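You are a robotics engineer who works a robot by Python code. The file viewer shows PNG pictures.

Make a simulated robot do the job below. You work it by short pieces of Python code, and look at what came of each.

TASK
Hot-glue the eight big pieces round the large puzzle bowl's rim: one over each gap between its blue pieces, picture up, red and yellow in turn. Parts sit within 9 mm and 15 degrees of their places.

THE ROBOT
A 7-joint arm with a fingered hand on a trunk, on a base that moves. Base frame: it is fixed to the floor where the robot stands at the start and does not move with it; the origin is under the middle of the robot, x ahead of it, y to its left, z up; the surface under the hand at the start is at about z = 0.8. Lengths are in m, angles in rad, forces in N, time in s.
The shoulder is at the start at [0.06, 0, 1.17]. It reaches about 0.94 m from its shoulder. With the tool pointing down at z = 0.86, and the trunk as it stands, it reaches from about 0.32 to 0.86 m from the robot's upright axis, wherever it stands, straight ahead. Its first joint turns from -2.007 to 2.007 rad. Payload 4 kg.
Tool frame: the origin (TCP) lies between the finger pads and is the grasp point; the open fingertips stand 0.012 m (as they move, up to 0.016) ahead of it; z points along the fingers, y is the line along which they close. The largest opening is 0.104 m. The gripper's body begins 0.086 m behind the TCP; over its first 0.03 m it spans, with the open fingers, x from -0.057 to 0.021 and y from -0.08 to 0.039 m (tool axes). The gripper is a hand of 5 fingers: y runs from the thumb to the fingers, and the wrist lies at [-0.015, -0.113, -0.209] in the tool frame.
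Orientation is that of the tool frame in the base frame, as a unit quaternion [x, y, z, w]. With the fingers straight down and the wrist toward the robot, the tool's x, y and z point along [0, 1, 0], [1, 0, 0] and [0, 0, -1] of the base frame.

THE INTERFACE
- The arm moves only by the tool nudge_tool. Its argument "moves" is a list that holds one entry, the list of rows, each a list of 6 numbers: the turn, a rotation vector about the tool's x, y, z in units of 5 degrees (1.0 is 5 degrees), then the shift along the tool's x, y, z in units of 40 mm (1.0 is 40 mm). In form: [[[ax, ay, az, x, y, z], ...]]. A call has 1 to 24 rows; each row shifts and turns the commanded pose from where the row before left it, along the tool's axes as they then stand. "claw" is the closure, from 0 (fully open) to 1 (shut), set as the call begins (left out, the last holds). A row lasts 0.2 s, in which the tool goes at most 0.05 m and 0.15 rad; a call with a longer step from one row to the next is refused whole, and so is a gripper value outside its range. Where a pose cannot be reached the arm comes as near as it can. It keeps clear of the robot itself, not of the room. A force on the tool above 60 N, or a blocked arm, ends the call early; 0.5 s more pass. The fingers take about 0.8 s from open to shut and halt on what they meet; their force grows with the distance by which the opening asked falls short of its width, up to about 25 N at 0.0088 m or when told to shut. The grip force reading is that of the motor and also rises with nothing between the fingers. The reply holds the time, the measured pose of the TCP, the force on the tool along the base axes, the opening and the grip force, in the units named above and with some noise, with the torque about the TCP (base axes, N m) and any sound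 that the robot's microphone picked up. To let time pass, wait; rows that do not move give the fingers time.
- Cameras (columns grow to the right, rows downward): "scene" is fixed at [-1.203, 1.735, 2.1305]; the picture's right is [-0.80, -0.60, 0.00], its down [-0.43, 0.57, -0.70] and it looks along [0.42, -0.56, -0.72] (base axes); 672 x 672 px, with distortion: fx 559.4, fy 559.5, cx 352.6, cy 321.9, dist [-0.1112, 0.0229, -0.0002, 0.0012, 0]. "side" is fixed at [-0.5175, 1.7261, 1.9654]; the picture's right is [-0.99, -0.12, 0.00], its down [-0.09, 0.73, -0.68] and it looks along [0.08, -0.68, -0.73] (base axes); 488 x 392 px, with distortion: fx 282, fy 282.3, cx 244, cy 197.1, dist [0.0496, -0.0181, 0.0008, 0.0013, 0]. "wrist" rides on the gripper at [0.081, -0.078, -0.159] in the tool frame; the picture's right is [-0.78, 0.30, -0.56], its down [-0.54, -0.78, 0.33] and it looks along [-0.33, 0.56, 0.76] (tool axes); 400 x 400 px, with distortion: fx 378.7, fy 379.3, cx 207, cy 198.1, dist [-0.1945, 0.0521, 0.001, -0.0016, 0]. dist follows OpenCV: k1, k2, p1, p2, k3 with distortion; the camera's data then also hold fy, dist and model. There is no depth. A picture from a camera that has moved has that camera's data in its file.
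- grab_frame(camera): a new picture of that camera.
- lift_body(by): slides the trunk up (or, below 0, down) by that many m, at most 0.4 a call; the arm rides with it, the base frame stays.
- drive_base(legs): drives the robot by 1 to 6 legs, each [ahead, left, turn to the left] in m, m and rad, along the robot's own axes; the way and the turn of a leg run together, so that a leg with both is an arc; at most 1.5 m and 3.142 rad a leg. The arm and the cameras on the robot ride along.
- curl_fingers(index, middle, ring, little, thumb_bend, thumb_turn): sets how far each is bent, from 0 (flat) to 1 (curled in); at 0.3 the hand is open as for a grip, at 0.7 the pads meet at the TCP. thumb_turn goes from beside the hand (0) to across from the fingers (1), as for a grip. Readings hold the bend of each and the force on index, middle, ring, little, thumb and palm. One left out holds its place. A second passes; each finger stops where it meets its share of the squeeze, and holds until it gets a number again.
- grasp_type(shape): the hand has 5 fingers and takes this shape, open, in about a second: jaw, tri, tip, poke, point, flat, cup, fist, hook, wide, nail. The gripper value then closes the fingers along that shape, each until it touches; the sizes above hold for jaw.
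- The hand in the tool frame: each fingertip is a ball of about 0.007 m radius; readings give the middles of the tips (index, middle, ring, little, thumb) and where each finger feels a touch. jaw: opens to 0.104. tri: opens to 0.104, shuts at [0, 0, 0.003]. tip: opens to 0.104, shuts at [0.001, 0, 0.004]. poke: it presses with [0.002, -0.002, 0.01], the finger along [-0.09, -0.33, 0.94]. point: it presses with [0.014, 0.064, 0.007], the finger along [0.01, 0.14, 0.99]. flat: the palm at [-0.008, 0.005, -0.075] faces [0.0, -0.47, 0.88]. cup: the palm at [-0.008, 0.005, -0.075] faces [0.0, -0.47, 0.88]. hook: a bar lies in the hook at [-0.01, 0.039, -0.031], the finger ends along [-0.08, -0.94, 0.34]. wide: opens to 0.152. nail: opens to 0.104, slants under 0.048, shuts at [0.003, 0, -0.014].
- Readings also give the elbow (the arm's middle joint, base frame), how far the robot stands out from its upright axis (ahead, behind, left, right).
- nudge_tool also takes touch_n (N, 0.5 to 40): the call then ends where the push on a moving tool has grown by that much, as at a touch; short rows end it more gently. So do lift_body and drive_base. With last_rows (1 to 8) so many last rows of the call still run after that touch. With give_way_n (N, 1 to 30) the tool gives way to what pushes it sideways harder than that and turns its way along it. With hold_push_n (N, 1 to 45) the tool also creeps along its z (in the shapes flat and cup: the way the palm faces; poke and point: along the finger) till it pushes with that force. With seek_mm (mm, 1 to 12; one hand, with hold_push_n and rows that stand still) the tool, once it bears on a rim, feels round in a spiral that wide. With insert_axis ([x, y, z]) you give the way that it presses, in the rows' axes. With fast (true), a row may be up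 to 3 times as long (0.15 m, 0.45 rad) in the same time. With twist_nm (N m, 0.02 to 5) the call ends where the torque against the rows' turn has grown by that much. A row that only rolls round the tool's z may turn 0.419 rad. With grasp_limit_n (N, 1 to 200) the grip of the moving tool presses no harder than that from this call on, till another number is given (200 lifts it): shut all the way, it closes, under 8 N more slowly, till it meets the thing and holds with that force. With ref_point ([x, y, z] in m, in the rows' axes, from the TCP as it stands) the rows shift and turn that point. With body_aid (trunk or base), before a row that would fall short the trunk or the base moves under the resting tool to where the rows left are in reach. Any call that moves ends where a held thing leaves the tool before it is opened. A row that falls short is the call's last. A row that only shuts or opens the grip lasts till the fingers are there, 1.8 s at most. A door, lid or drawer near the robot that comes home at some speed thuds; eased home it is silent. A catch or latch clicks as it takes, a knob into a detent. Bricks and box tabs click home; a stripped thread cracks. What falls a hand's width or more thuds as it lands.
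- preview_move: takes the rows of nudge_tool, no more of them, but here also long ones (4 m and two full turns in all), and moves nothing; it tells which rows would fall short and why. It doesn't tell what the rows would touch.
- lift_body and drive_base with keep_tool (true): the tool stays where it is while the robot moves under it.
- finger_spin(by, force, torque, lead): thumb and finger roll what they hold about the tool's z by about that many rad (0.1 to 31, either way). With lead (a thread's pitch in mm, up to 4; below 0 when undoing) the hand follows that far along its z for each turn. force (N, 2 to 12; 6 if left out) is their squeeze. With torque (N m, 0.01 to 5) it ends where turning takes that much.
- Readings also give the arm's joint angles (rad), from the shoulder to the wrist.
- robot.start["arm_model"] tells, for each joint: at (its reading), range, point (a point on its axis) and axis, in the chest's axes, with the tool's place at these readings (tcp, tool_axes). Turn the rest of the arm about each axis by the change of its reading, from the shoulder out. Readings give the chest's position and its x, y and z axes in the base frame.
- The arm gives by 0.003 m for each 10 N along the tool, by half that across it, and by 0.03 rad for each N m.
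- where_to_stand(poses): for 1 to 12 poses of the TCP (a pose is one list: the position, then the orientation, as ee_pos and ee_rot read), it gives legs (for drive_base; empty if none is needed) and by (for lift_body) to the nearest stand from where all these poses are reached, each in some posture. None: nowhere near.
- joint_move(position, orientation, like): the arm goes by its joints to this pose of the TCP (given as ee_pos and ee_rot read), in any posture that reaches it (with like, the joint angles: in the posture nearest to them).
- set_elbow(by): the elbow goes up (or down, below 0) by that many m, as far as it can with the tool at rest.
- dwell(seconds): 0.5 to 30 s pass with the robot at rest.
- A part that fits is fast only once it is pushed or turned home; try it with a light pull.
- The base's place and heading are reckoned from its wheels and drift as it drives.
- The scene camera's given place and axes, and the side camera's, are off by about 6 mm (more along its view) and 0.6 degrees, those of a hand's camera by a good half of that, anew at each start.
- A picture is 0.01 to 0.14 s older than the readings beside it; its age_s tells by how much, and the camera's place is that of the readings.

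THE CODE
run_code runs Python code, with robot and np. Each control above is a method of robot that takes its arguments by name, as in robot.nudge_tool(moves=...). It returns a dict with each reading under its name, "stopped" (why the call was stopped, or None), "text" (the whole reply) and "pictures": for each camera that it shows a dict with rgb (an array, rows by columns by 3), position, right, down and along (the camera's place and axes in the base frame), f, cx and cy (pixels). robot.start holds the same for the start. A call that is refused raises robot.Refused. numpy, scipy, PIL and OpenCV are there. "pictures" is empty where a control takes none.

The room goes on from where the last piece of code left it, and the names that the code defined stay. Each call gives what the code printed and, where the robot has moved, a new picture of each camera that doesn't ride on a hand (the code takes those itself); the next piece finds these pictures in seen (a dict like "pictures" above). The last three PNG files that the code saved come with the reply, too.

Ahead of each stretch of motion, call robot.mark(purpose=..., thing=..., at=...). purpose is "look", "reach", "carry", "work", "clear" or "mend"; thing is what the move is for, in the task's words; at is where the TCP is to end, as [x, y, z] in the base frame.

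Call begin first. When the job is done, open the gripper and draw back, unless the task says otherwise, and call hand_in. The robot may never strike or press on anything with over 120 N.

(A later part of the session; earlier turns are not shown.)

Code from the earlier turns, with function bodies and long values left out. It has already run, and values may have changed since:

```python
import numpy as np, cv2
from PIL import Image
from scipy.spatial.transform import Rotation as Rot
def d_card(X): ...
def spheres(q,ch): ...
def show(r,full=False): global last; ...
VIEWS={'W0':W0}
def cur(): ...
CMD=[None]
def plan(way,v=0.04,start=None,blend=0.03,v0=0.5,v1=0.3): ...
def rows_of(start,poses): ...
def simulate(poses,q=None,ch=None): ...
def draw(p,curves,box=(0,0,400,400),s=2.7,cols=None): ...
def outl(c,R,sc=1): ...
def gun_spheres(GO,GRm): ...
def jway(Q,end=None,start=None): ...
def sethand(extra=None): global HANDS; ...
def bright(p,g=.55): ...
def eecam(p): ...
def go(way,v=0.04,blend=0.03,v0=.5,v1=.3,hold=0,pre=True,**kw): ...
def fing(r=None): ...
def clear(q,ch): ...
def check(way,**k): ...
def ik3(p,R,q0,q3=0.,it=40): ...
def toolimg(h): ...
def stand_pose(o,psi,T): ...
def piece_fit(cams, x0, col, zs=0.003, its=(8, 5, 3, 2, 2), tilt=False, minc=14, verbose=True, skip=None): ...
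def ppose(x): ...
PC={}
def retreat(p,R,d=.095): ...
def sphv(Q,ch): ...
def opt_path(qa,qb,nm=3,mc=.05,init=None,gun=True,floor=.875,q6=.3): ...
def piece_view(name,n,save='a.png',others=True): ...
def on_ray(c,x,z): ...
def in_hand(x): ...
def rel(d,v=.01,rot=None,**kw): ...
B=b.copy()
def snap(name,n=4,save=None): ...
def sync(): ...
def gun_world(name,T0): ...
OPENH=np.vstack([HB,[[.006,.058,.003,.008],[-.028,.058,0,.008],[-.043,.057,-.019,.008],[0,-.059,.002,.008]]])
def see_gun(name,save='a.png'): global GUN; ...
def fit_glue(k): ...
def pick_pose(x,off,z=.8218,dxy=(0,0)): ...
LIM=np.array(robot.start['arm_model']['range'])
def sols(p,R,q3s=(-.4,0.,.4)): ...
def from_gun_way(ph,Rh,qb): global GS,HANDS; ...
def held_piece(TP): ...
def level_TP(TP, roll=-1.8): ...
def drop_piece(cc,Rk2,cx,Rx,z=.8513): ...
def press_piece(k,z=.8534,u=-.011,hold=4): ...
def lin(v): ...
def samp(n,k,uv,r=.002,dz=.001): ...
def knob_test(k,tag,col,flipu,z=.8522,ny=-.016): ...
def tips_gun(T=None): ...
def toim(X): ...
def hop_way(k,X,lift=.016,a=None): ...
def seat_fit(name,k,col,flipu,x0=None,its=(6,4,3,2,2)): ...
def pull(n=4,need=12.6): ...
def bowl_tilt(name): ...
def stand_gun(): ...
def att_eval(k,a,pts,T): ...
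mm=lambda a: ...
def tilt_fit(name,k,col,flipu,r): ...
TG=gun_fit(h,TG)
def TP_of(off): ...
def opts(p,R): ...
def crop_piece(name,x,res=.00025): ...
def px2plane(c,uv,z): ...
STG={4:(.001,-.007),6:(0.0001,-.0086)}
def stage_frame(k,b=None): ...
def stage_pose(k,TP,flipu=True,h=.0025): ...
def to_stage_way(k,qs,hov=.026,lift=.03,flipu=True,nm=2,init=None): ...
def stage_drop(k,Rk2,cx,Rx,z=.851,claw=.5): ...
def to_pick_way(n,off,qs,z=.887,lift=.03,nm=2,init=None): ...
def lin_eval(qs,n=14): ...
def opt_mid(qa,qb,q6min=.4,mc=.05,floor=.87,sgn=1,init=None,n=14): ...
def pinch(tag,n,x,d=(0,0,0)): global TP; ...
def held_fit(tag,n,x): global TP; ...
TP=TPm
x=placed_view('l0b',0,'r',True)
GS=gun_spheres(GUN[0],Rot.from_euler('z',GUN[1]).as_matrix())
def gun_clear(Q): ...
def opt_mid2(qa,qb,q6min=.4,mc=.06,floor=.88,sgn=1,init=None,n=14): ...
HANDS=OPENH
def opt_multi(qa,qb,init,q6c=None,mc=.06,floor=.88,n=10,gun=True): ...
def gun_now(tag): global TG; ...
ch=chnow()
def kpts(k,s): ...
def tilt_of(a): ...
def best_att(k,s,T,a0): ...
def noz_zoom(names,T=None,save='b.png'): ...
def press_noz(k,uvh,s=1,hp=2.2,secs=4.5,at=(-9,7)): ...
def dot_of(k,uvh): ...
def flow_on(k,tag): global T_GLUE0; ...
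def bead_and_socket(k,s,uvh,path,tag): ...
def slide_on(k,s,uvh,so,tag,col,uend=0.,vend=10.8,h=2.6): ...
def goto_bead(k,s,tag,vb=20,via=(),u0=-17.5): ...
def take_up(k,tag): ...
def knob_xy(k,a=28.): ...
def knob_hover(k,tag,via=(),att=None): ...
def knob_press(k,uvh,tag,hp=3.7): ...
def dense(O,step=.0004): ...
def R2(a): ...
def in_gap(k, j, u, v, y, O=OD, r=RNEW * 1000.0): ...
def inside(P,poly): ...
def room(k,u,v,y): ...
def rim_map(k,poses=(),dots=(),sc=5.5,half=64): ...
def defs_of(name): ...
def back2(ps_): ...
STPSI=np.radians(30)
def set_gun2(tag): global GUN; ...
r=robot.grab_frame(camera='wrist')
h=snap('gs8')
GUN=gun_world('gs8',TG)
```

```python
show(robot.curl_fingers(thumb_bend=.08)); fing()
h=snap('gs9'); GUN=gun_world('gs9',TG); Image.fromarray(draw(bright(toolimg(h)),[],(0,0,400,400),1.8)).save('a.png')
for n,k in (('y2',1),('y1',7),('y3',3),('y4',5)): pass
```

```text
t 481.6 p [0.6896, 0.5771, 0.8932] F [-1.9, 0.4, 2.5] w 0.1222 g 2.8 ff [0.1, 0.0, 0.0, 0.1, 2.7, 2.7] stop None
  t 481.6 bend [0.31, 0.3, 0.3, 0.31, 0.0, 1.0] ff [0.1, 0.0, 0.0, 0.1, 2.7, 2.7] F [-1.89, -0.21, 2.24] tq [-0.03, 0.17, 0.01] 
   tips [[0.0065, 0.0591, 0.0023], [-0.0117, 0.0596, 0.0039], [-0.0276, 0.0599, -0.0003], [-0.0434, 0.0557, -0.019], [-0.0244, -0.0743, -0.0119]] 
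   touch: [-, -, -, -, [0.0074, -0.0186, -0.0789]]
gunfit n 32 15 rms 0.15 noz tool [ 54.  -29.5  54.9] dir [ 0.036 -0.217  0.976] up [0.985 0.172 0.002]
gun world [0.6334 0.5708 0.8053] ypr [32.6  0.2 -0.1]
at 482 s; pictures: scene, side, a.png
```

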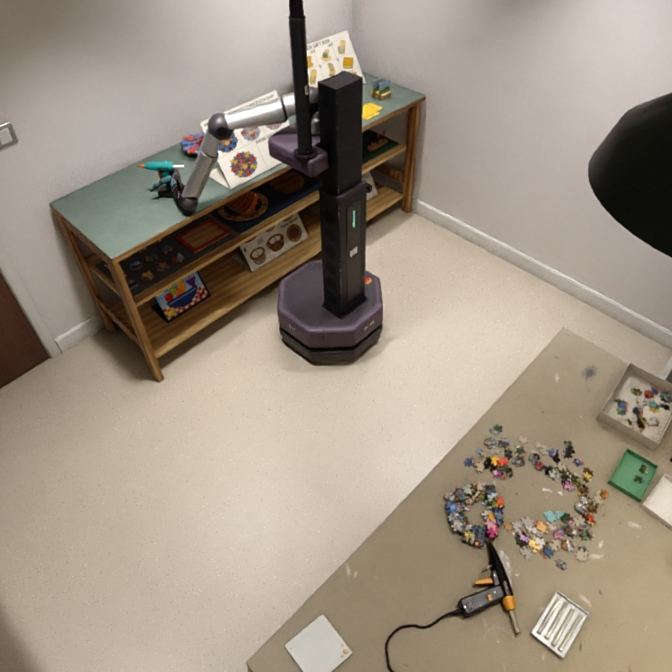

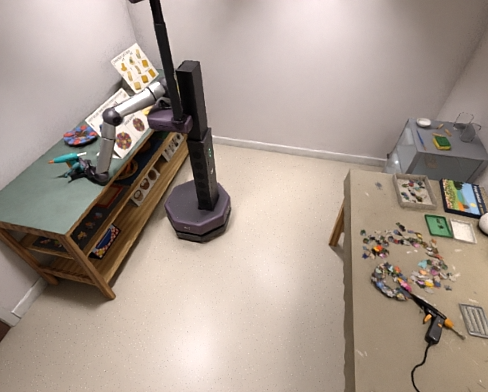

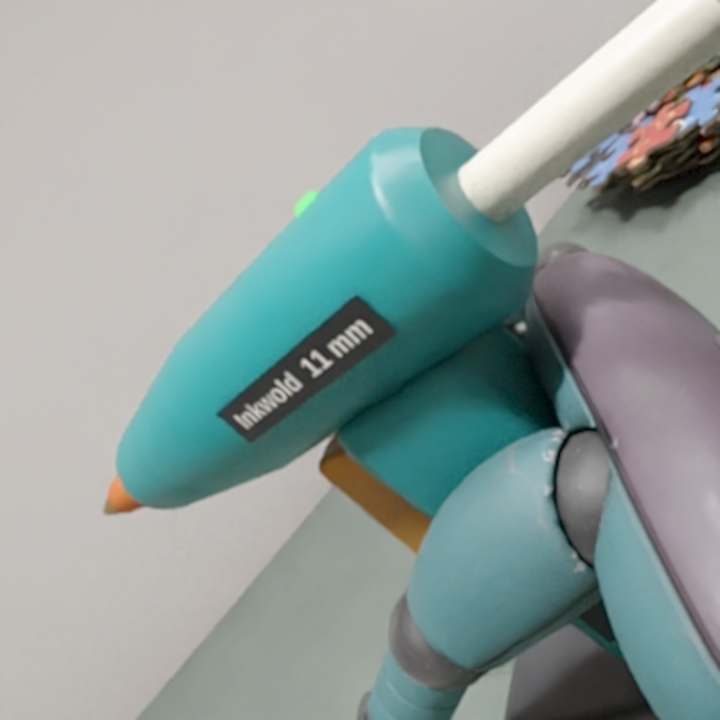

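```python
sethand()
STG.update({1:(.0012,-.007),3:(.0018,.007),5:(.0018,.007),7:(.0018,-.0068)})
OFFS=[90,-90,-26,26,205,154]
print('--- picks')
for n in ['y2','y1','y3','y4']:
    for off in OFFS:
        p,R=pick_pose(PC[n],off,z=.822)
        S=[(np.array(clear(q,ch)),q) for q in sols(p,R,(0.,))]
        print(n,off,[(c[:2].round(3).tolist(),q[[4,5,6]].round(1).tolist()) for c,q in S])
print('--- stage')
for k in (1,3,5,7):
    for off in OFFS:
        p,R=stage_pose(k,TP_of(off),True,h=.007)
        S=[(np.array(clear(q,ch)),q) for q in sols(p,R,(0.,))]
        print(k,off,[(c[:2].round(3).tolist(),q[[3,4,5,6]].round(1).tolist()) for c,q in S])
```

```text
--- picks
y2 90 [([0.049, 0.343], [0.4, 1.4, -2.7])]
y2 -90 [([-0.016, 0.342], [-2.0, 0.5, 2.8]), ([-0.016, 0.342], [1.2, -0.5, -0.4])]
y2 -26 [([0.041, 0.362], [2.4, 0.5, -2.9]), ([0.041, 0.362], [-0.8, -0.5, 0.3])]
y2 26 [([0.075, 0.351], [1.0, 0.8, -2.4]), ([0.075, 0.351], [-2.1, -0.8, 0.7])]
y2 205 [([-0.03, 0.289], [-0.7, 1.1, 2.6]), ([-0.03, 0.289], [2.5, -1.1, -0.6])]
y2 154 []
y1 90 []
y1 -90 [([-0.006, 0.258], [-1.6, 0.5, 2.3]), ([-0.006, 0.257], [1.5, -0.5, -0.9])]
y1 -26 [([0.032, 0.271], [1.8, 0.4, -2.3]), ([0.032, 0.271], [-1.3, -0.4, 0.8])]
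y1 26 [([0.123, 0.261], [0.9, 1.0, -2.1]), ([0.124, 0.261], [-2.3, -1.0, 1.0])]
y1 205 [([0.009, 0.198], [-0.6, 1.3, 2.3]), ([0.009, 0.198], [2.5, -1.3, -0.8])]
y1 154 []
y3 90 []
y3 -90 [([0.104, 0.318], [-1.9, 0.3, 2.3]), ([0.104, 0.318], [1.2, -0.3, -0.8])]
y3 -26 [([0.141, 0.322], [1.3, 0.5, -2.0]), ([0.141, 0.322], [-1.9, -0.5, 1.1])]
y3 26 [([0.216, 0.312], [0.7, 1.3, -2.1]), ([0.216, 0.312], [-2.4, -1.3, 1.0])]
y3 205 [([0.067, 0.249], [-0.8, 1.1, 2.2]), ([0.067, 0.249], [2.4, -1.1, -1.0])]
y3 154 []
y4 90 []
y4 -90 [([0.096, 0.21], [-1.0, 0.5, 1.4]), ([0.096, 0.21], [2.2, -0.5, -1.7])]
y4 -26 [([0.182, 0.221], [0.9, 0.6, -1.4]), ([0.182, 0.221], [-2.3, -0.6, 1.8])]
y4 26 []
y4 205 []
y4 154 []
--- stage
1 90 [([0.04, 0.038], [0.7, -0.8, 0.6, 1.4]), ([0.04, 0.038], [0.7, 2.3, -0.6, -1.7])]
1 -90 []
1 -26 []
1 26 []
1 205 []
1 154 [([0.052, 0.024], [0.7, 0.8, 0.5, -1.1]), ([0.052, 0.024], [0.7, -2.4, -0.5, 2.0])]
3 90 [([0.031, 0.153], [1.2, 1.1, 0.7, -2.0]), ([0.031, 0.153], [1.2, -2.0, -0.7, 1.1])]
3 -90 [([0.022, 0.093], [0.3, -0.4, 1.7, 2.4]), ([0.022, 0.093], [0.3, 2.7, -1.7, -0.7])]
3 -26 [([-0.003, 0.176], [1.3, -1.0, 0.8, 2.1]), ([-0.003, 0.176], [1.3, 2.1, -0.8, -1.0])]
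3 26 [([-0.019, 0.158], [1.5, -2.4, 0.2, 2.6]), ([-0.019, 0.158], [1.5, 0.7, -0.2, -0.5])]
3 205 []
3 154 [([0.011, 0.093], [0.2, 0.5, 1.7, -2.3]), ([0.011, 0.093], [0.2, -2.6, -1.7, 0.9])]
5 90 []
5 -90 [([0.016, 0.112], [1.3, -1.5, 0.3, 1.9]), ([0.016, 0.112], [1.3, 1.6, -0.3, -1.2])]
5 -26 [([0.032, 0.098], [1.2, 1.2, 0.5, -1.8]), ([0.032, 0.098], [1.2, -2.0, -0.5, 1.3])]
5 26 [([0.036, 0.112], [0.4, 0.7, 1.3, -2.0]), ([0.036, 0.112], [0.4, -2.4, -1.3, 1.2])]
5 205 [([0.047, 0.07], [0.7, -0.7, 1.3, 2.1]), ([0.047, 0.069], [0.7, 2.4, -1.3, -1.0])]
5 154 []
7 90 []
7 -90 []
7 -26 []
7 26 []
7 205 [([0.054, 0.003], [0.8, -0.2, 0.3, 0.2])]
7 154 [([0.021, 0.02], [0.3, -0.7, 1.0, 1.5]), ([0.021, 0.02], [0.3, 2.4, -1.0, -1.7])]
at 482 s; pictures: none, as the robot has not moved
```

```python
def bestsol(p,R,q3s=np.arange(-1.2,1.21,.2)):
    S=[(np.array(clear(q,ch)),q) for q in sols(p,R,q3s)]
    out=[]
    for sg in (1,-1):
        T=[(c,q) for c,q in S if q[5]*sg>0]
        if T:
            c,q=max(T,key=lambda t:min(t[0][0],.06)+min(t[0][1],.04)-.005*abs(t[1][2])); out.append((c[:2].round(3).tolist(),q.round(2).tolist()))
    return out
for k,off in [(1,90),(1,154),(3,90),(3,-90),(3,-26),(3,26),(5,-26),(5,26),(5,-90),(5,205),(7,205),(7,154),(7,-90)]:
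    print('stage',k,off,bestsol(*stage_pose(k,TP_of(off),True,h=.007)))
for n,off in [('y2',90),('y2',154),('y1',90),('y1',205),('y3',205),('y3',154),('y1',154),('y1',26),('y1',-26),('y4',-90),('y4',-26),('y3',90)]:
    print('pick',n,off,bestsol(*pick_pose(PC[n],off,z=.822)))
print(LIM.round(2))
```

```text
stage 1 90 [([0.041, 0.038], [-0.25, 1.44, 0.2, 0.74, -1.09, 0.69, 1.46]), ([0.041, 0.038], [-0.25, 1.44, 0.2, 0.74, 2.05, -0.69, -1.68])]
stage 1 154 [([0.052, 0.024], [-0.12, 1.44, -0.0, 0.73, 0.76, 0.49, -1.14]), ([0.052, 0.024], [-0.12, 1.44, -0.0, 0.73, -2.38, -0.49, 2.01])]
stage 3 90 [([0.031, 0.153], [-0.01, 1.23, -0.0, 1.22, 1.11, 0.68, -2.0]), ([0.031, 0.153], [-0.01, 1.23, -0.0, 1.22, -2.03, -0.68, 1.14])]
stage 3 -90 [([0.022, 0.093], [-0.36, 1.62, -0.0, 0.33, -0.45, 1.7, 2.44]), ([0.022, 0.093], [-0.36, 1.62, -0.0, 0.33, 2.69, -1.7, -0.7])]
stage 3 -26 [([-0.002, 0.176], [-0.27, 1.22, 0.2, 1.25, -1.24, 0.88, 2.17]), ([-0.002, 0.176], [-0.27, 1.22, 0.2, 1.25, 1.9, -0.88, -0.97])]
stage 3 26 [([-0.019, 0.158], [-0.22, 1.11, -0.0, 1.52, -2.43, 0.21, 2.61]), ([-0.019, 0.158], [-0.22, 1.11, -0.0, 1.52, 0.71, -0.21, -0.53])]
stage 5 -26 [([0.032, 0.098], [0.14, 1.24, -0.0, 1.18, 1.19, 0.51, -1.81]), ([0.032, 0.098], [0.14, 1.24, -0.0, 1.18, -1.95, -0.51, 1.33])]
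stage 5 26 [([0.036, 0.112], [0.17, 1.57, -0.0, 0.45, 0.69, 1.33, -1.98]), ([0.036, 0.112], [0.17, 1.57, -0.0, 0.45, -2.45, -1.33, 1.16])]
stage 5 -90 [([0.016, 0.112], [-0.09, 1.18, -0.0, 1.33, -1.5, 0.33, 1.94]), ([0.016, 0.112], [-0.09, 1.18, -0.0, 1.33, 1.64, -0.33, -1.2])]
stage 5 205 [([0.047, 0.07], [-0.2, 1.46, -0.0, 0.69, -0.7, 1.26, 2.1]), ([0.047, 0.069], [-0.2, 1.46, -0.0, 0.69, 2.45, -1.26, -1.04])]
stage 7 205 [([0.054, 0.003], [-0.05, 1.41, -0.0, 0.79, -0.16, 0.27, 0.21]), ([0.054, 0.003], [0.03, 1.42, 0.2, 0.79, 2.54, -0.3, -2.67])]
stage 7 154 [([0.021, 0.02], [-0.19, 1.63, -0.0, 0.32, -0.73, 0.99, 1.46]), ([0.021, 0.02], [-0.19, 1.63, -0.0, 0.32, 2.41, -0.99, -1.68])]
stage 7 -90 []
pick y2 90 [([0.049, 0.343], [0.78, 1.39, -0.0, 0.96, 0.37, 1.4, -2.72]), ([0.049, 0.343], [0.69, 1.39, -0.2, 0.96, -2.58, -1.44, 0.33])]
pick y2 154 [([0.034, 0.262], [0.47, 1.4, -0.2, 0.94, 0.01, 1.45, 2.83]), ([0.034, 0.262], [0.66, 1.4, 0.2, 0.94, 2.76, -1.49, -0.13])]
pick y1 90 []
pick y1 205 [([0.016, 0.198], [0.75, 1.57, 0.8, 0.82, -1.44, 1.55, 2.49]), ([0.016, 0.198], [0.75, 1.57, 0.8, 0.82, 1.7, -1.55, -0.65])]
pick y3 205 [([0.067, 0.249], [0.62, 1.42, -0.0, 0.87, -0.75, 1.12, 2.17]), ([0.067, 0.249], [0.62, 1.42, -0.0, 0.87, 2.39, -1.12, -0.97])]
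pick y3 154 []
pick y1 154 []
pick y1 26 [([0.123, 0.261], [0.84, 1.38, -0.0, 0.98, 0.86, 0.98, -2.12]), ([0.124, 0.261], [0.84, 1.38, -0.0, 0.98, -2.28, -0.98, 1.02])]
pick y1 -26 [([0.032, 0.271], [0.77, 1.2, -0.0, 1.45, 1.84, 0.36, -2.32]), ([0.032, 0.271], [0.77, 1.2, -0.0, 1.45, -1.3, -0.36, 0.82])]
pick y4 -90 [([0.096, 0.21], [0.68, 1.43, -0.0, 0.86, -0.95, 0.45, 1.4]), ([0.096, 0.21], [0.68, 1.43, -0.0, 0.86, 2.19, -0.45, -1.74])]
pick y4 -26 [([0.182, 0.221], [0.89, 1.5, -0.0, 0.69, 0.86, 0.58, -1.36]), ([0.182, 0.221], [0.89, 1.5, -0.0, 0.69, -2.29, -0.58, 1.78])]
pick y3 90 []
[[-1.95  1.95]
 [-0.31  2.71]
 [-2.57  2.57]
 [ 0.03  2.65]
 [-2.86  2.86]
 [-2.01  2.01]
 [-3.    3.  ]]
at 482 s; pictures: none, as the robot has not moved
```

```python
sync(); ph,Rh=pick_pose(PC['y4'],-90,z=.887)
qb=ik3(ph,Rh,[0.68,1.43,0,0.86,2.19,-0.45,-1.74],0.)[0]; print(qb.round(2))
way,Q=from_gun_way(ph,Rh,qb); s,ps,o=check(way,v=.048,blend=.02,v0=.25,v1=.25)
print(o[:,5:].round(2)[::2]); print('gun',gun_clear(o[:,5:]).round(3))
```

```text
[ 0.68  1.28  0.    0.96  2.27 -0.48 -1.83]
opt: card 0.043 wall 0.069 low 0.843 gun -0.007 len 1.09 [[0.59, 0.52, 0.92], [0.68, 0.45, 0.9], [0.77, 0.43, 0.94], [0.82, 0.33, 0.91], [0.8, 0.19, 0.9], [0.75, -0.01, 0.92], [0.66, -0.19, 0.91], [0.59, -0.35, 0.89]]
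32 rows; ikerr 0.0002 clear card/wall/table/bowl [0.042  0.0695 0.0089 0.0395] q [ 0.84  1.31  0.34  0.95  1.85 -0.62 -1.69] maxdq [0.11 0.11 0.07 0.19 0.09 0.12 0.27] q2max 1.69
[[-1.    1.69  0.02  0.97  1.16 -1.5   0.98]
 [-1.04  1.58  0.05  1.3   1.19 -1.63  1.17]
 [-0.95  1.42  0.11  1.45  1.26 -1.53  1.05]
 [-0.82  1.33  0.18  1.46  1.35 -1.34  0.83]
 [-0.66  1.22  0.27  1.46  1.46 -1.15  0.55]
 [-0.46  1.13  0.39  1.39  1.62 -0.93  0.15]
 [-0.35  1.21  0.46  1.07  1.79 -0.97 -0.37]
 [-0.33  1.38  0.45  0.74  1.89 -1.21 -0.73]
 [-0.26  1.46  0.42  0.62  1.92 -1.34 -0.95]
 [-0.1   1.39  0.39  0.77  1.9  -1.26 -1.03]
 [ 0.07  1.29  0.37  0.96  1.87 -1.13 -1.05]
 [ 0.25  1.19  0.35  1.13  1.85 -0.98 -1.08]
 [ 0.43  1.14  0.34  1.22  1.83 -0.84 -1.15]
 [ 0.59  1.16  0.33  1.19  1.83 -0.74 -1.3 ]
 [ 0.73  1.23  0.33  1.08  1.84 -0.66 -1.5 ]
 [ 0.81  1.3   0.34  0.98  1.85 -0.63 -1.65]]
gun [ 0.002  0.014  0.012  0.01  -0.006  0.002  0.003  0.004  0.013  0.031  0.063  0.092  0.135  0.157  0.167  0.182  0.208  0.241  0.277  0.315  0.354
  0.393  0.429  0.466  0.504  0.543  0.582  0.621  0.658  0.688  0.709  0.722]
at 482 s; pictures: none, as the robot has not moved
```

```python
print(OPENH.round(3)); print(GS.round(3))
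X,r,p_,R_=sphv(o[:10,5:],ch); D=np.linalg.norm(X[:,28:,None]-GS[:,:3],axis=3)-r[28:,None]-GS[:,3]
for i in range(10):
    a,b=np.unravel_index(D[i].argmin(),D[i].shape); print(i,p_[i].round(3),D[i].min().round(3),'hand',a,'gun',b)
```

```text
[[ 0.081 -0.078 -0.159  0.025]
 [ 0.04  -0.085 -0.17   0.025]
 [-0.015 -0.113 -0.209  0.045]
 [-0.015 -0.07  -0.16   0.042]
 [-0.015 -0.03  -0.115  0.045]
 [ 0.     0.015 -0.085  0.025]
 [-0.035  0.015 -0.085  0.025]
 [ 0.006  0.058  0.003  0.008]
 [-0.028  0.058  0.     0.008]
 [-0.043  0.057 -0.019  0.008]
 [ 0.    -0.059  0.002  0.008]]
[[0.608 0.555 0.944 0.02 ]
 [0.625 0.565 0.944 0.02 ]
 [0.642 0.576 0.944 0.02 ]
 [0.659 0.587 0.944 0.02 ]
 [0.675 0.598 0.944 0.02 ]
 [0.558 0.522 0.944 0.007]
 [0.566 0.528 0.944 0.007]
 [0.574 0.533 0.944 0.007]
 [0.583 0.538 0.944 0.007]
 [0.709 0.619 0.944 0.007]
 [0.718 0.625 0.944 0.007]
 [0.724 0.629 0.944 0.007]
 [0.622 0.564 0.845 0.02 ]
 [0.622 0.564 0.865 0.02 ]
 [0.622 0.564 0.885 0.02 ]
 [0.622 0.564 0.905 0.02 ]
 [0.617 0.548 0.819 0.02 ]
 [0.606 0.565 0.819 0.02 ]
 [0.639 0.562 0.819 0.02 ]
 [0.628 0.579 0.819 0.02 ]
 [0.661 0.576 0.819 0.02 ]
 [0.65  0.593 0.819 0.02 ]]
0 [0.674 0.567 0.889] 0.002 hand 5 gun 14
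1 [0.644 0.55  0.89 ] 0.014 hand 10 gun 14
2 [0.606 0.528 0.898] 0.012 hand 10 gun 14
3 [0.601 0.51  0.921] 0.01 hand 10 gun 15
4 [0.619 0.493 0.913] -0.006 hand 10 gun 15
5 [0.633 0.477 0.906] 0.002 hand 10 gun 15
6 [0.646 0.464 0.9  ] 0.003 hand 4 gun 5
7 [0.657 0.453 0.895] 0.004 hand 4 gun 5
8 [0.668 0.447 0.894] 0.013 hand 3 gun 5
9 [0.683 0.446 0.899] 0.031 hand 3 gun 5
at 482 s; pictures: none, as the robot has not moved
```

```python
def from_gun_way2(ph,Rh,qb,d=.125,up=.085,init=None):
    global HANDS,GS
    HANDS=OPENH; GS=gun_spheres(GUN[0],Rot.from_euler('z',GUN[1]).as_matrix()); p,R=CMD[0]
    w0=[retreat(p,R,.095),(retreat(p,R,d)[0]+[0,0,.03],R),(retreat(p,R,d)[0]+[0,0,up],R)]
    s,ps=plan(w0); qa=simulate(ps)[-1,5:]
    Q=opt_path(qa,qb,mc=.055,q6=-9,floor=.87,init=init)
    return w0+jway(Q,(ph,Rh),start=w0[-1]),Q
way,Q=from_gun_way2(ph,Rh,qb); s,ps,o=check(way,v=.048,blend=.02,v0=.25,v1=.25)
print(o[:,5:].round(2)[::2]); print('gun',gun_clear(o[:,5:]).round(3)); print(np.array([p for p,R in ps]).round(3)[::2])
```

```text
opt: card 0.054 wall 0.174 low 0.875 gun 0.022 len 1.05 [[0.58, 0.51, 0.97], [0.64, 0.49, 1.08], [0.68, 0.41, 1.12], [0.69, 0.25, 1.09], [0.69, 0.1, 1.04], [0.68, -0.06, 1.0], [0.65, -0.21, 0.95], [0.59, -0.35, 0.89]]
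28 rows; ikerr 0.0001 clear card/wall/table/bowl [0.0528 0.174  0.0089 0.1765] q [ 0.76  1.29  0.17  0.95  2.05 -0.55 -1.75] maxdq [0.1  0.15 0.02 0.19 0.07 0.11 0.22] q2max 1.69
[[-1.    1.69  0.02  0.97  1.16 -1.5   0.98]
 [-1.04  1.59  0.05  1.3   1.19 -1.63  1.18]
 [-1.03  1.32  0.08  1.58  1.22 -1.65  1.17]
 [-0.92  1.02  0.13  1.64  1.32 -1.46  0.78]
 [-0.74  0.76  0.17  1.71  1.46 -1.24  0.36]
 [-0.55  0.65  0.16  1.75  1.59 -1.06  0.07]
 [-0.37  0.63  0.14  1.76  1.71 -0.92 -0.17]
 [-0.18  0.65  0.12  1.74  1.8  -0.81 -0.4 ]
 [-0.01  0.71  0.1   1.68  1.88 -0.73 -0.65]
 [ 0.16  0.8   0.09  1.57  1.94 -0.68 -0.9 ]
 [ 0.33  0.9   0.09  1.44  1.98 -0.65 -1.14]
 [ 0.49  1.03  0.11  1.28  2.02 -0.62 -1.36]
 [ 0.64  1.17  0.14  1.11  2.04 -0.58 -1.57]
 [ 0.73  1.27  0.16  0.98  2.05 -0.55 -1.71]]
gun [0.002 0.014 0.013 0.022 0.02  0.041 0.079 0.119 0.152 0.177 0.201 0.228 0.258 0.292 0.326 0.354 0.384 0.416 0.45  0.485 0.52  0.556 0.592 0.628
 0.662 0.69  0.71  0.722]
[[ 0.673  0.567  0.892]
 [ 0.603  0.527  0.899]
 [ 0.587  0.515  0.985]
 [ 0.635  0.5    1.065]
 [ 0.671  0.439  1.121]
 [ 0.688  0.346  1.114]
 [ 0.692  0.255  1.087]
 [ 0.69   0.164  1.059]
 [ 0.686  0.072  1.034]
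 [ 0.68  -0.02   1.01 ]
 [ 0.668 -0.111  0.983]
 [ 0.649 -0.199  0.952]
 [ 0.62  -0.283  0.918]
 [ 0.593 -0.339  0.893]]
at 482 s; pictures: none, as the robot has not moved
```

```python
robot.mark(purpose='reach',thing='yellow piece',at=ph.round(3).tolist())
go(way,v=.048,blend=.02,v0=.12,v1=.25); sync()
show(robot.grasp_type(shape='tip')); fing()
x=piece_view('y4a','y4'); x=on_ray(eecam(VIEWS['y4a']),x,.8165); print(x)
```

```text
t 482.6 p [0.6711, 0.5659, 0.8909] F [0.2, 1.5, -0.3] w 0.1213 g 0.0 ff [0.1, 0.0, 0.1, 0.0, 0.0, 0.0] stop stopped in row 3: the held thing left the tool; the commanded pose is now the measured one
clock: 482.6
ee_pos: [0.6711, 0.5659, 0.8909]
ee_rot: [0.682, 0.181, 0.706, -0.06]
contact_force: [0.2, 1.5, -0.3]
ft_torque: [-0.02, -0.02, 0.01]
grip_width: 0.1213
grasp_force: 0.0
shape: fingers
bend: [0.31, 0.3, 0.3, 0.31, 0.0, 1.0]
finger forces: [0.1, 0.0, 0.1, 0.0, 0.0, 0.0]
fingertips: [[0.0065, 0.0591, 0.0023], [-0.0117, 0.0596, 0.0039], [-0.0276, 0.0599, -0.0003], [-0.0434, 0.0557, -0.019], [-0.0295, -0.0714, -0.0141]]
joint angles: [-1.007, 1.691, 0.014, 0.972, 1.173, -1.51, 0.988]
elbow: [0.3409, 0.4658, 1.1694]
joints allow a turn about the tool's z of: [2.793, -0.349]
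trunk travel left (down, up): [-0.789, 0.201]
robot x, y, heading: [0.0622, 0.2033, -0.111]
stands out: [0.606, 0.276, 0.495, 0.276]
chest position: [0.0637, 0.205, 1.2109]
chest axes: [[0.9938, -0.1115, -0.0018], [0.1115, 0.9938, -0.0026], [0.0021, 0.0024, 1.0]]
stopped in row 3: the held thing left the tool; the commanded pose is now the measured one
Traceback (most recent call last):
  File "code268", line 2, in <module>
    go(way,v=.048,blend=.02,v0=.12,v1=.25); sync()
    ~~^^^^^^^^^^^^^^^^^^^^^^^^^^^^^^^^^^^^
  File "code37", line 13, in go
    print(r['text']); raise RuntimeError('stopped')
                      ^^^^^^^^^^^^^^^^^^^^^^^^^^^^^
RuntimeError: stopped
at 483 s; pictures: scene, side
```

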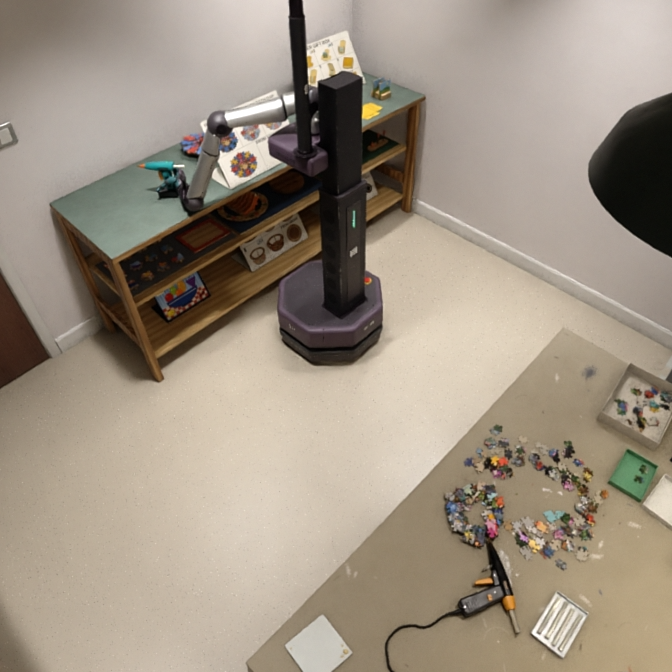

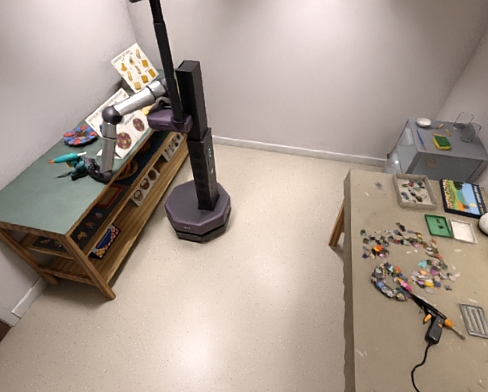

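```python
see_gun('gs10',save='b.png'); sync()
p,R=CMD[0]; HANDS=OPENH; GS=gun_spheres(GUN[0],Rot.from_euler('z',GUN[1]).as_matrix())
way=[(np.r_[way[0][0]],way[0][1])]+way[1:]
s,ps,o=check(way,v=.048,blend=.02,v0=.4,v1=.25); print(gun_clear(o[:,5:]).round(3)[:8])
assert abs(np.degrees(GUN[1])-32.6)<4
robot.mark(purpose='reach',thing='yellow piece',at=ph.round(3).tolist())
go(way,v=.048,blend=.02,v0=.4,v1=.25,claw=0.); sync()
show(robot.grasp_type(shape='tip')); fing()
x=piece_view('y4a','y4'); x=on_ray(eecam(VIEWS['y4a']),x,.8165); print(x)
```

```text
gunfit n 32 15 rms 0.19 noz tool [ 54.9 -35.3  74.1] dir [ 0.035 -0.237  0.971] up [0.985 0.173 0.006]
gun world [0.632  0.57   0.8046] ypr [33.6  0.1 -0. ]
28 rows; ikerr 0.0001 clear card/wall/table/bowl [0.0545 0.1739 0.0077 0.1768] q [ 0.75  1.29  0.16  0.95  2.05 -0.54 -1.74] maxdq [0.1  0.15 0.02 0.2  0.07 0.11 0.21] q2max 1.66
[0.02  0.008 0.026 0.019 0.028 0.061 0.1   0.136]
t 486.0 p [0.693, 0.1945, 1.069] F [1.0, -0.5, 0.2] w 0.0947 g 0.0 ff [0.0, 0.1, 0.0, 0.0, 0.1, 0.0] stop None
t 490.5 p [0.5898, -0.3522, 0.888] F [-0.1, -0.5, 0.4] w 0.0947 g 0.1 ff [0.0, 0.0, 0.0, 0.0, 0.0, 0.0] stop None
  err [0.0041 0.0006 0.001 ] [-0.0026 -0.0016 -0.0014] q [0.757, 1.278, 0.178, 0.972, 2.016, -0.552, -1.712]
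t 491.6 p [0.5898, -0.3518, 0.888] F [-0.4, -1.1, -0.3] w 0.0961 g 0.0 ff [0.1, 0.1, 0.0, 0.0, 0.0, 0.0] stop None
  t 491.6 bend [0.31, 0.91, 0.93, 0.92, 0.35, 0.97] ff [0.1, 0.1, 0.0, 0.0, 0.0, 0.0] F [-0.4, -1.1, -0.3] tq [0.01, -0.02, 0.02] 
   tips [[0.0003, 0.0586, 0.0025], [-0.0091, -0.0043, -0.043], [-0.0244, -0.0078, -0.053], [-0.0357, -0.0092, -0.0557], [-0.0003, -0.0606, 0.0005]]
piece y [ 0.588  -0.3499  0.8178] ypr [11.1  0.  -0. ] n [130] med 0.38
[ 0.5876 -0.3504  0.8165  0.1944  0.     -0.    ]
at 492 s; pictures: scene, side, b.png, a.png
```

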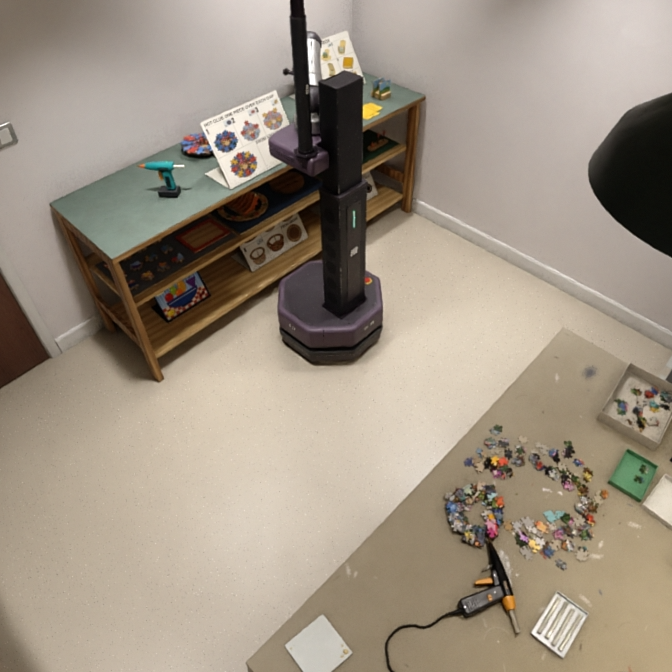

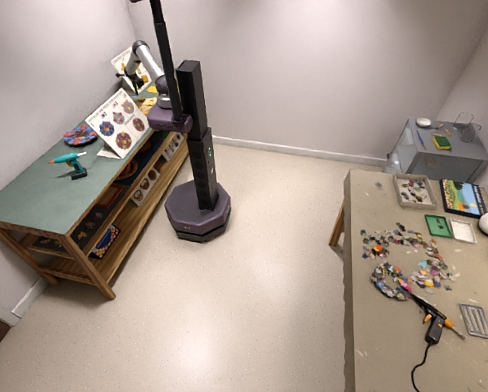

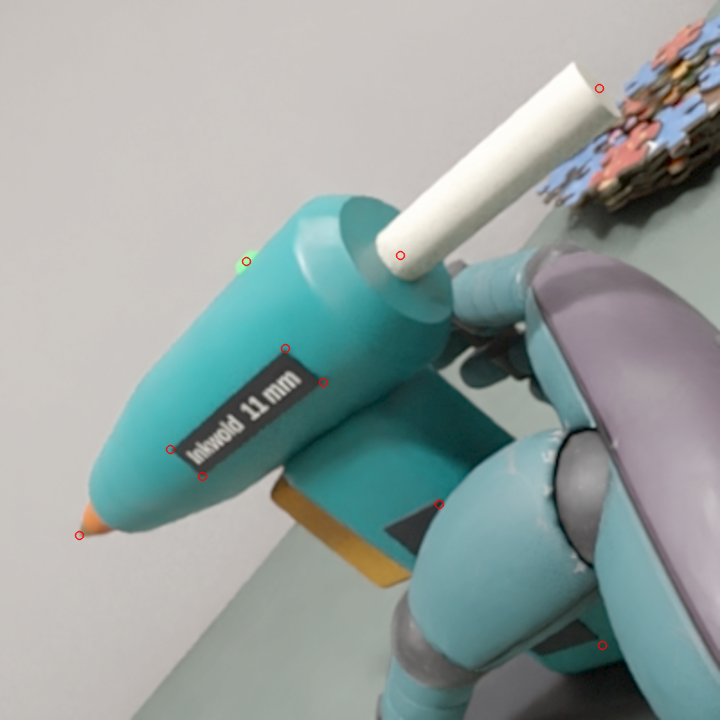

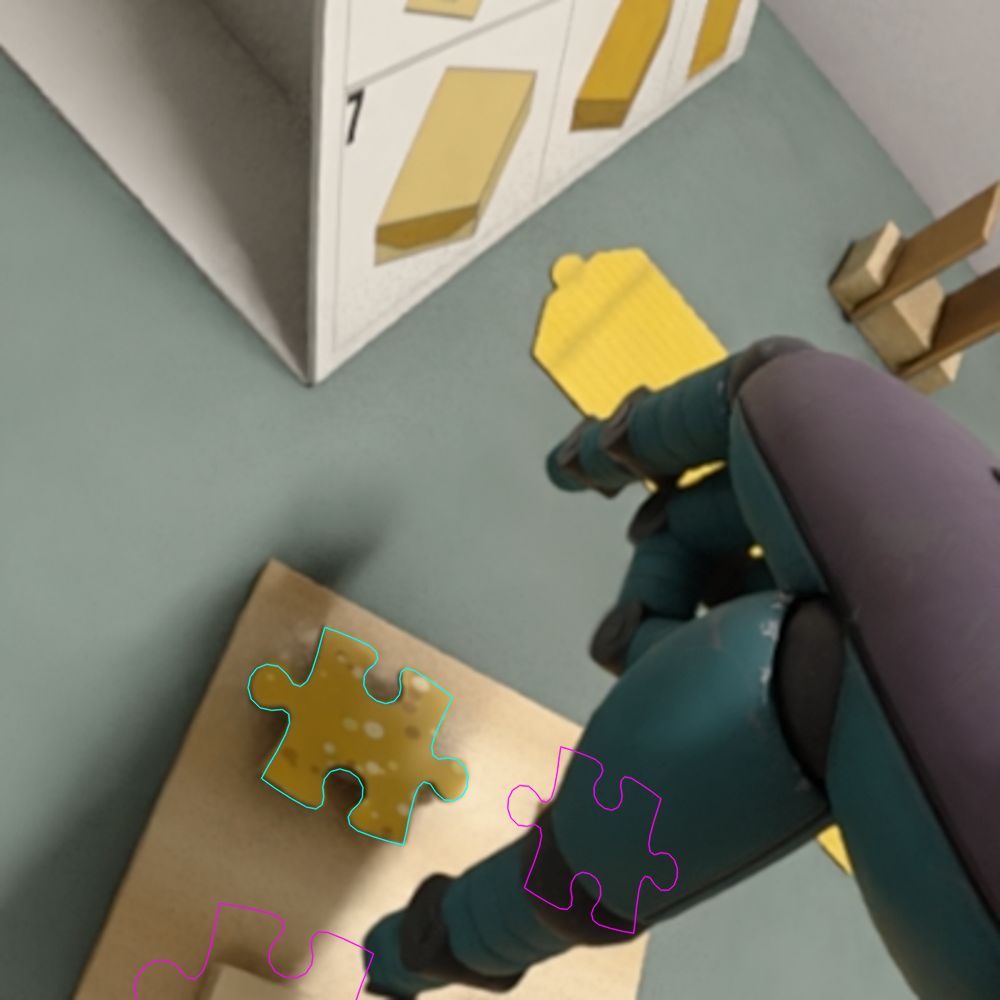

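```python
def down_to(n,off,x,tag,claw):
    pp,Rp=pick_pose(x,off,z=.822)
    go([(pp+[0,0,.022],Rp),(pp,Rp)],v=.022,blend=.01,claw=claw)
    h=snap(tag); c=eecam(h); xx=piece_fit([c],x,n[0],zs=.0007,its=(6,4,3,2,2)); o=in_hand(xx); fing()
    Image.fromarray(draw(bright(c,.7),[outl(*ppose(xx),B[6])],(110,170,310,370),4,[(0,255,255)])).save('a.png'); return xx,o
x,o_=down_to('y4',-90,x,'y4b',.44)
```

```text
t 495.7 p [0.5866, -0.3514, 0.8233] F [-0.7, 0.1, 0.1] w 0.0577 g 0.1 ff [0.1, 0.0, 0.1, 0.0, 0.0, 0.0] stop None
  err [-0.001  -0.001   0.0013] [0.0031 0.0014 0.0019] q [0.74, 1.414, 0.133, 0.89, 1.988, -0.48, -1.674]
piece y [ 0.5872 -0.3502  0.817 ] ypr [10.4  0.  -0. ] n [111] med 0.42
tips in piece frame mm [[-0.2, -37.3, 2.8], [-1.5, 36.1, 2.8]]
  t 495.7 bend [0.47, 0.93, 0.95, 0.96, 0.49, 1.0] ff [0.1, 0.0, 0.1, 0.0, 0.0, 0.0] F [-0.7, 0.1, 0.1] tq [0.03, 0.0, -0.01] 
   tips [[0.0001, 0.0361, 0.0045], [-0.0098, -0.0031, -0.0475], [-0.0249, -0.0069, -0.0544], [-0.0368, -0.0076, -0.0619], [-0.0002, -0.0373, 0.0024]]
at 496 s; pictures: scene, side, a.png
```

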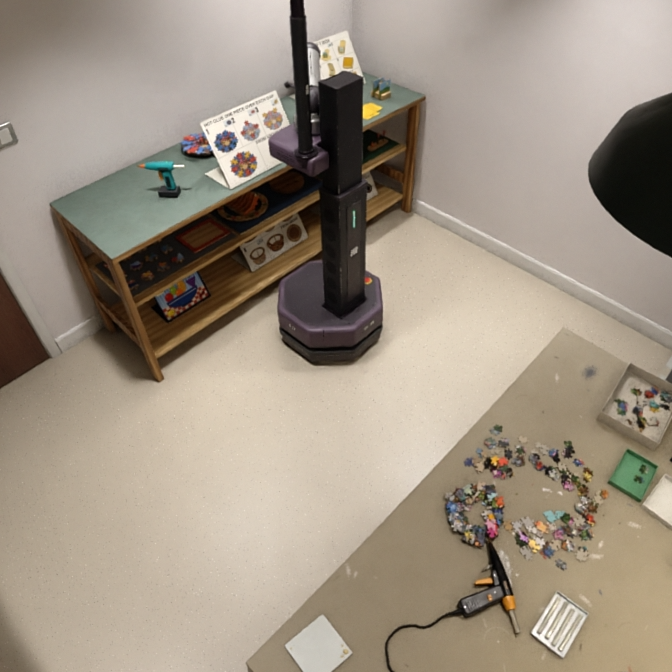

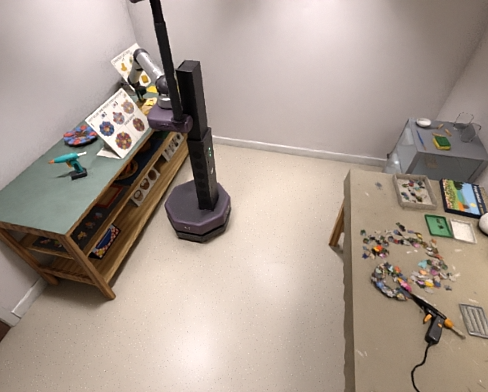

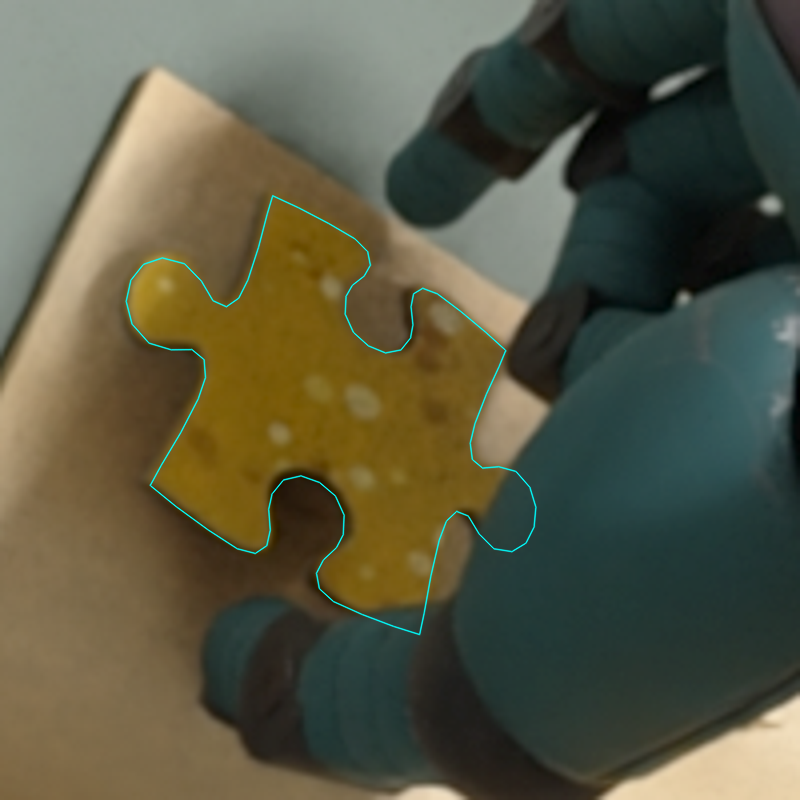

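```python
def pinch2(tag,n,x,o,ht=.0015):
    Rx=ppose(x)[1]; m=o.mean(0); d=Rx@np.array([-m[0],-m[1],ht-m[2]]); print('d',(d*1e3).round(1))
    xx=pinch(tag,n,x,d)
    for i in range(2):
        ff=last['finger forces']
        if min(ff[0],ff[4])>5: break
        show(robot.nudge_tool(moves=[[[0.]*6]*2])); fing(); xx=held_fit(tag+'w',n,xx)
    return xx
x=pinch2('y4c','y4',x,o_)
```

```text
d [ 0.7  0.7 -1.3]
t 496.8 p [0.5878, -0.3512, 0.8226] F [0.1, -0.1, 0.6] w 0.0359 g 5.0 ff [1.7, 0.0, 0.1, 0.1, 1.5, 0.0] stop None
  t 496.8 bend [0.54, 0.93, 0.95, 0.96, 0.56, 1.0] ff [1.7, 0.0, 0.1, 0.1, 1.5, 0.0] F [0.1, -0.1, 0.6] tq [-0.02, 0.0, -0.02] 
   tips [[0.0001, 0.0268, 0.0053], [-0.0098, -0.0031, -0.0475], [-0.0249, -0.0069, -0.0544], [-0.0368, -0.0076, -0.0619], [-0.0002, -0.0288, 0.004]] 
   touch: [[-0.0002, 0.022, 0.0048], -, -, -, [0.0, -0.0224, 0.0037]]
piece y [ 0.5873 -0.3511  0.8171] ypr [11.2 -0.  -1.1] n [96] med 0.37
tips in piece frame mm [[0.6, -27.2, 0.4], [0.3, 28.4, 1.2]]
TP [-0.5  0.4  4.7]
t 497.9 p [0.5878, -0.3512, 0.8228] F [-0.3, -0.1, 0.8] w 0.0376 g 7.2 ff [7.3, 0.0, 0.0, 0.1, 7.3, 0.0] stop None
  t 497.9 bend [0.56, 0.99, 1.0, 1.0, 0.55, 1.0] ff [7.3, 0.0, 0.0, 0.1, 7.3, 0.0] F [0.03, -0.07, 0.22] tq [0.02, 0.01, -0.01] 
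   tips [[-0.0002, 0.0251, 0.0036], [-0.0085, -0.0029, -0.0564], [-0.0248, -0.0067, -0.0649], [-0.0358, -0.0068, -0.0697], [-0.0005, -0.0263, 0.0034]] 
   touch: [[0.0009, 0.0207, 0.004], -, -, -, [0.0, -0.0235, 0.0027]]
piece y [ 0.5869 -0.3515  0.8172] ypr [11.1  0.2 -1.4] n [95] med 0.44
tips in piece frame mm [[0.8, -25.1, 2.1], [0.4, 26.3, 2.1]]
TP [-1.   0.8  4.8]
at 498 s; pictures: scene, side, a.png
```

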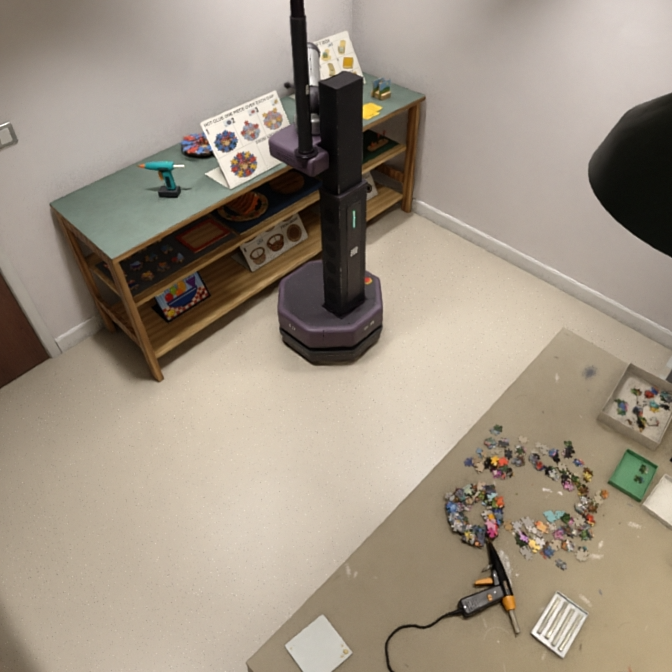

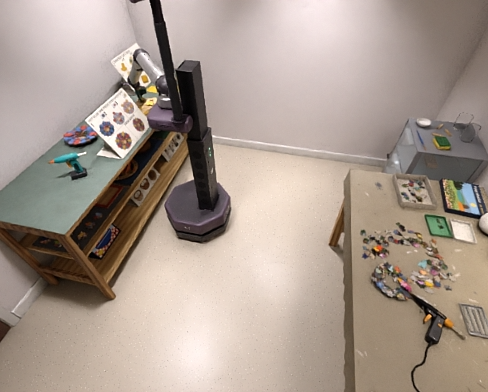

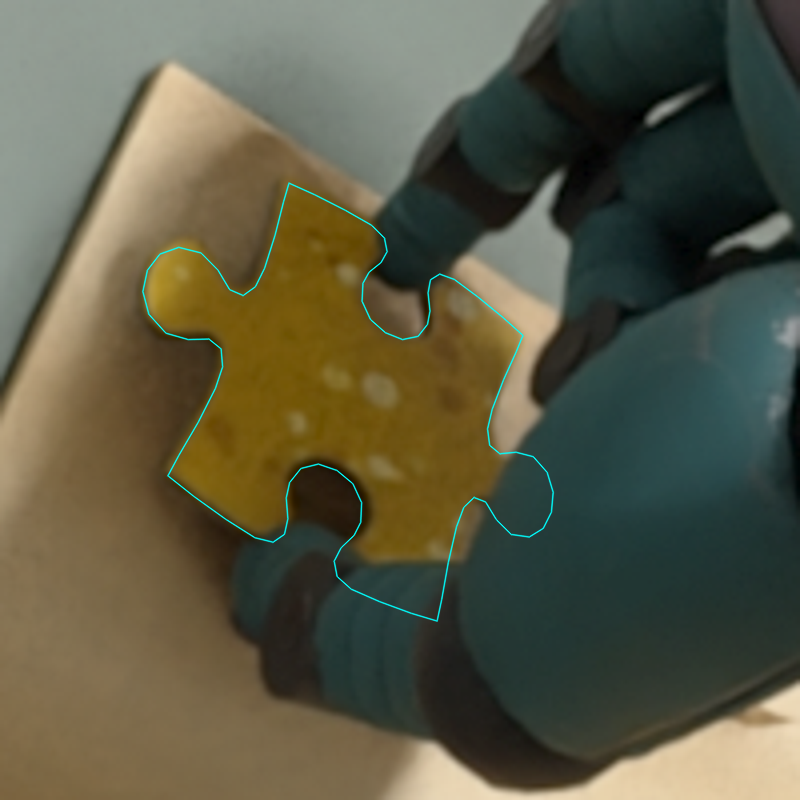

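```python
TP=level_TP(TP,-.8)
way=to_stage_way(3,[-0.36,1.62,0.15,0.33,2.5,-1.7,-0.7]); s,ps,o=check(way,v=.046,blend=.02,v0=.4,v1=.25)
print(np.c_[[p for p,R in ps],o[:,1:3],o[:,5:]].round(2))
pp,Rp=stage_pose(3,TP,True,h=.0075); q,e=ik3(pp,Rp,o[-1,5:],o[-1,7]); print(q.round(2),e,np.round(clear(q,ch),3))
S=spheres(q,ch); dc=d_card(S[:,:3])-S[:,3]; print(dc.argmin(),S[dc.argmin()].round(3))
rows=rows_of(s,ps); print(robot.preview_move(moves=[rows[:24]])['text'],len(rows))
```

```text
qb [-0.32  1.48  0.15  0.48  2.56 -1.7  -0.67]
opt: card 0.054 wall 0.082 low 0.839 gun 1.000 len 0.63 [[0.59, -0.35, 0.85], [0.63, -0.27, 0.88], [0.65, -0.19, 0.9], [0.67, -0.1, 0.9], [0.69, -0.01, 0.9], [0.71, 0.08, 0.89], [0.72, 0.16, 0.89], [0.73, 0.25, 0.9]]
17 rows; ikerr 0.0001 clear card/wall/table/bowl [0.0431 0.0819 0.0301 0.0175] q [-0.3   1.56  0.28  0.41  2.43 -1.71 -0.64] maxdq [0.08 0.05 0.02 0.09 0.03 0.1  0.08] q2max 1.56
[[ 0.59 -0.35  0.84  0.11  0.21  0.73  1.37  0.14  0.93  1.99 -0.5  -1.67]
 [ 0.6  -0.32  0.86  0.09  0.19  0.68  1.32  0.14  0.97  2.02 -0.58 -1.62]
 [ 0.62 -0.28  0.87  0.07  0.17  0.61  1.28  0.15  1.    2.05 -0.68 -1.54]
 [ 0.64 -0.24  0.89  0.06  0.15  0.53  1.25  0.15  1.03  2.08 -0.78 -1.46]
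 [ 0.65 -0.2   0.89  0.06  0.14  0.45  1.22  0.15  1.05  2.11 -0.88 -1.38]
 [ 0.66 -0.16  0.9   0.07  0.12  0.38  1.21  0.16  1.05  2.14 -0.98 -1.3 ]
 [ 0.67 -0.11  0.9   0.08  0.11  0.3   1.22  0.17  1.04  2.17 -1.07 -1.22]
 [ 0.68 -0.07  0.9   0.08  0.1   0.23  1.24  0.18  1.01  2.21 -1.16 -1.15]
 [ 0.69 -0.03  0.9   0.08  0.1   0.16  1.26  0.19  0.97  2.24 -1.25 -1.07]
 [ 0.7   0.02  0.89  0.08  0.09  0.08  1.3   0.2   0.91  2.27 -1.33 -1.  ]
 [ 0.71  0.06  0.89  0.08  0.09  0.01  1.33  0.22  0.85  2.3  -1.4  -0.93]
 [ 0.71  0.1   0.89  0.08  0.08 -0.06  1.37  0.23  0.77  2.34 -1.48 -0.86]
 [ 0.72  0.15  0.89  0.08  0.08 -0.13  1.41  0.24  0.69  2.37 -1.55 -0.79]
 [ 0.73  0.19  0.89  0.07  0.08 -0.2   1.45  0.26  0.6   2.4  -1.62 -0.73]
 [ 0.73  0.23  0.89  0.07  0.09 -0.26  1.48  0.27  0.52  2.42 -1.68 -0.68]
 [ 0.73  0.25  0.89  0.06  0.09 -0.29  1.52  0.28  0.45  2.43 -1.71 -0.64]
 [ 0.73  0.25  0.87  0.04  0.09 -0.3   1.56  0.28  0.41  2.43 -1.71 -0.64]]
[-0.3   1.61  0.28  0.36  2.43 -1.7  -0.65] 2.7028709312695655e-05 [ 0.025  0.093  0.036 -0.004]
15 [0.6   0.306 1.134 0.047]
every row is in reach
fingertips at the last pose, as now bent (base frame): [[0.709, 0.231, 0.868], [0.718, 0.261, 0.927], [0.706, 0.272, 0.935], [0.697, 0.278, 0.94], [0.737, 0.275, 0.868]] 17
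at 498 s; pictures: scene, side
```

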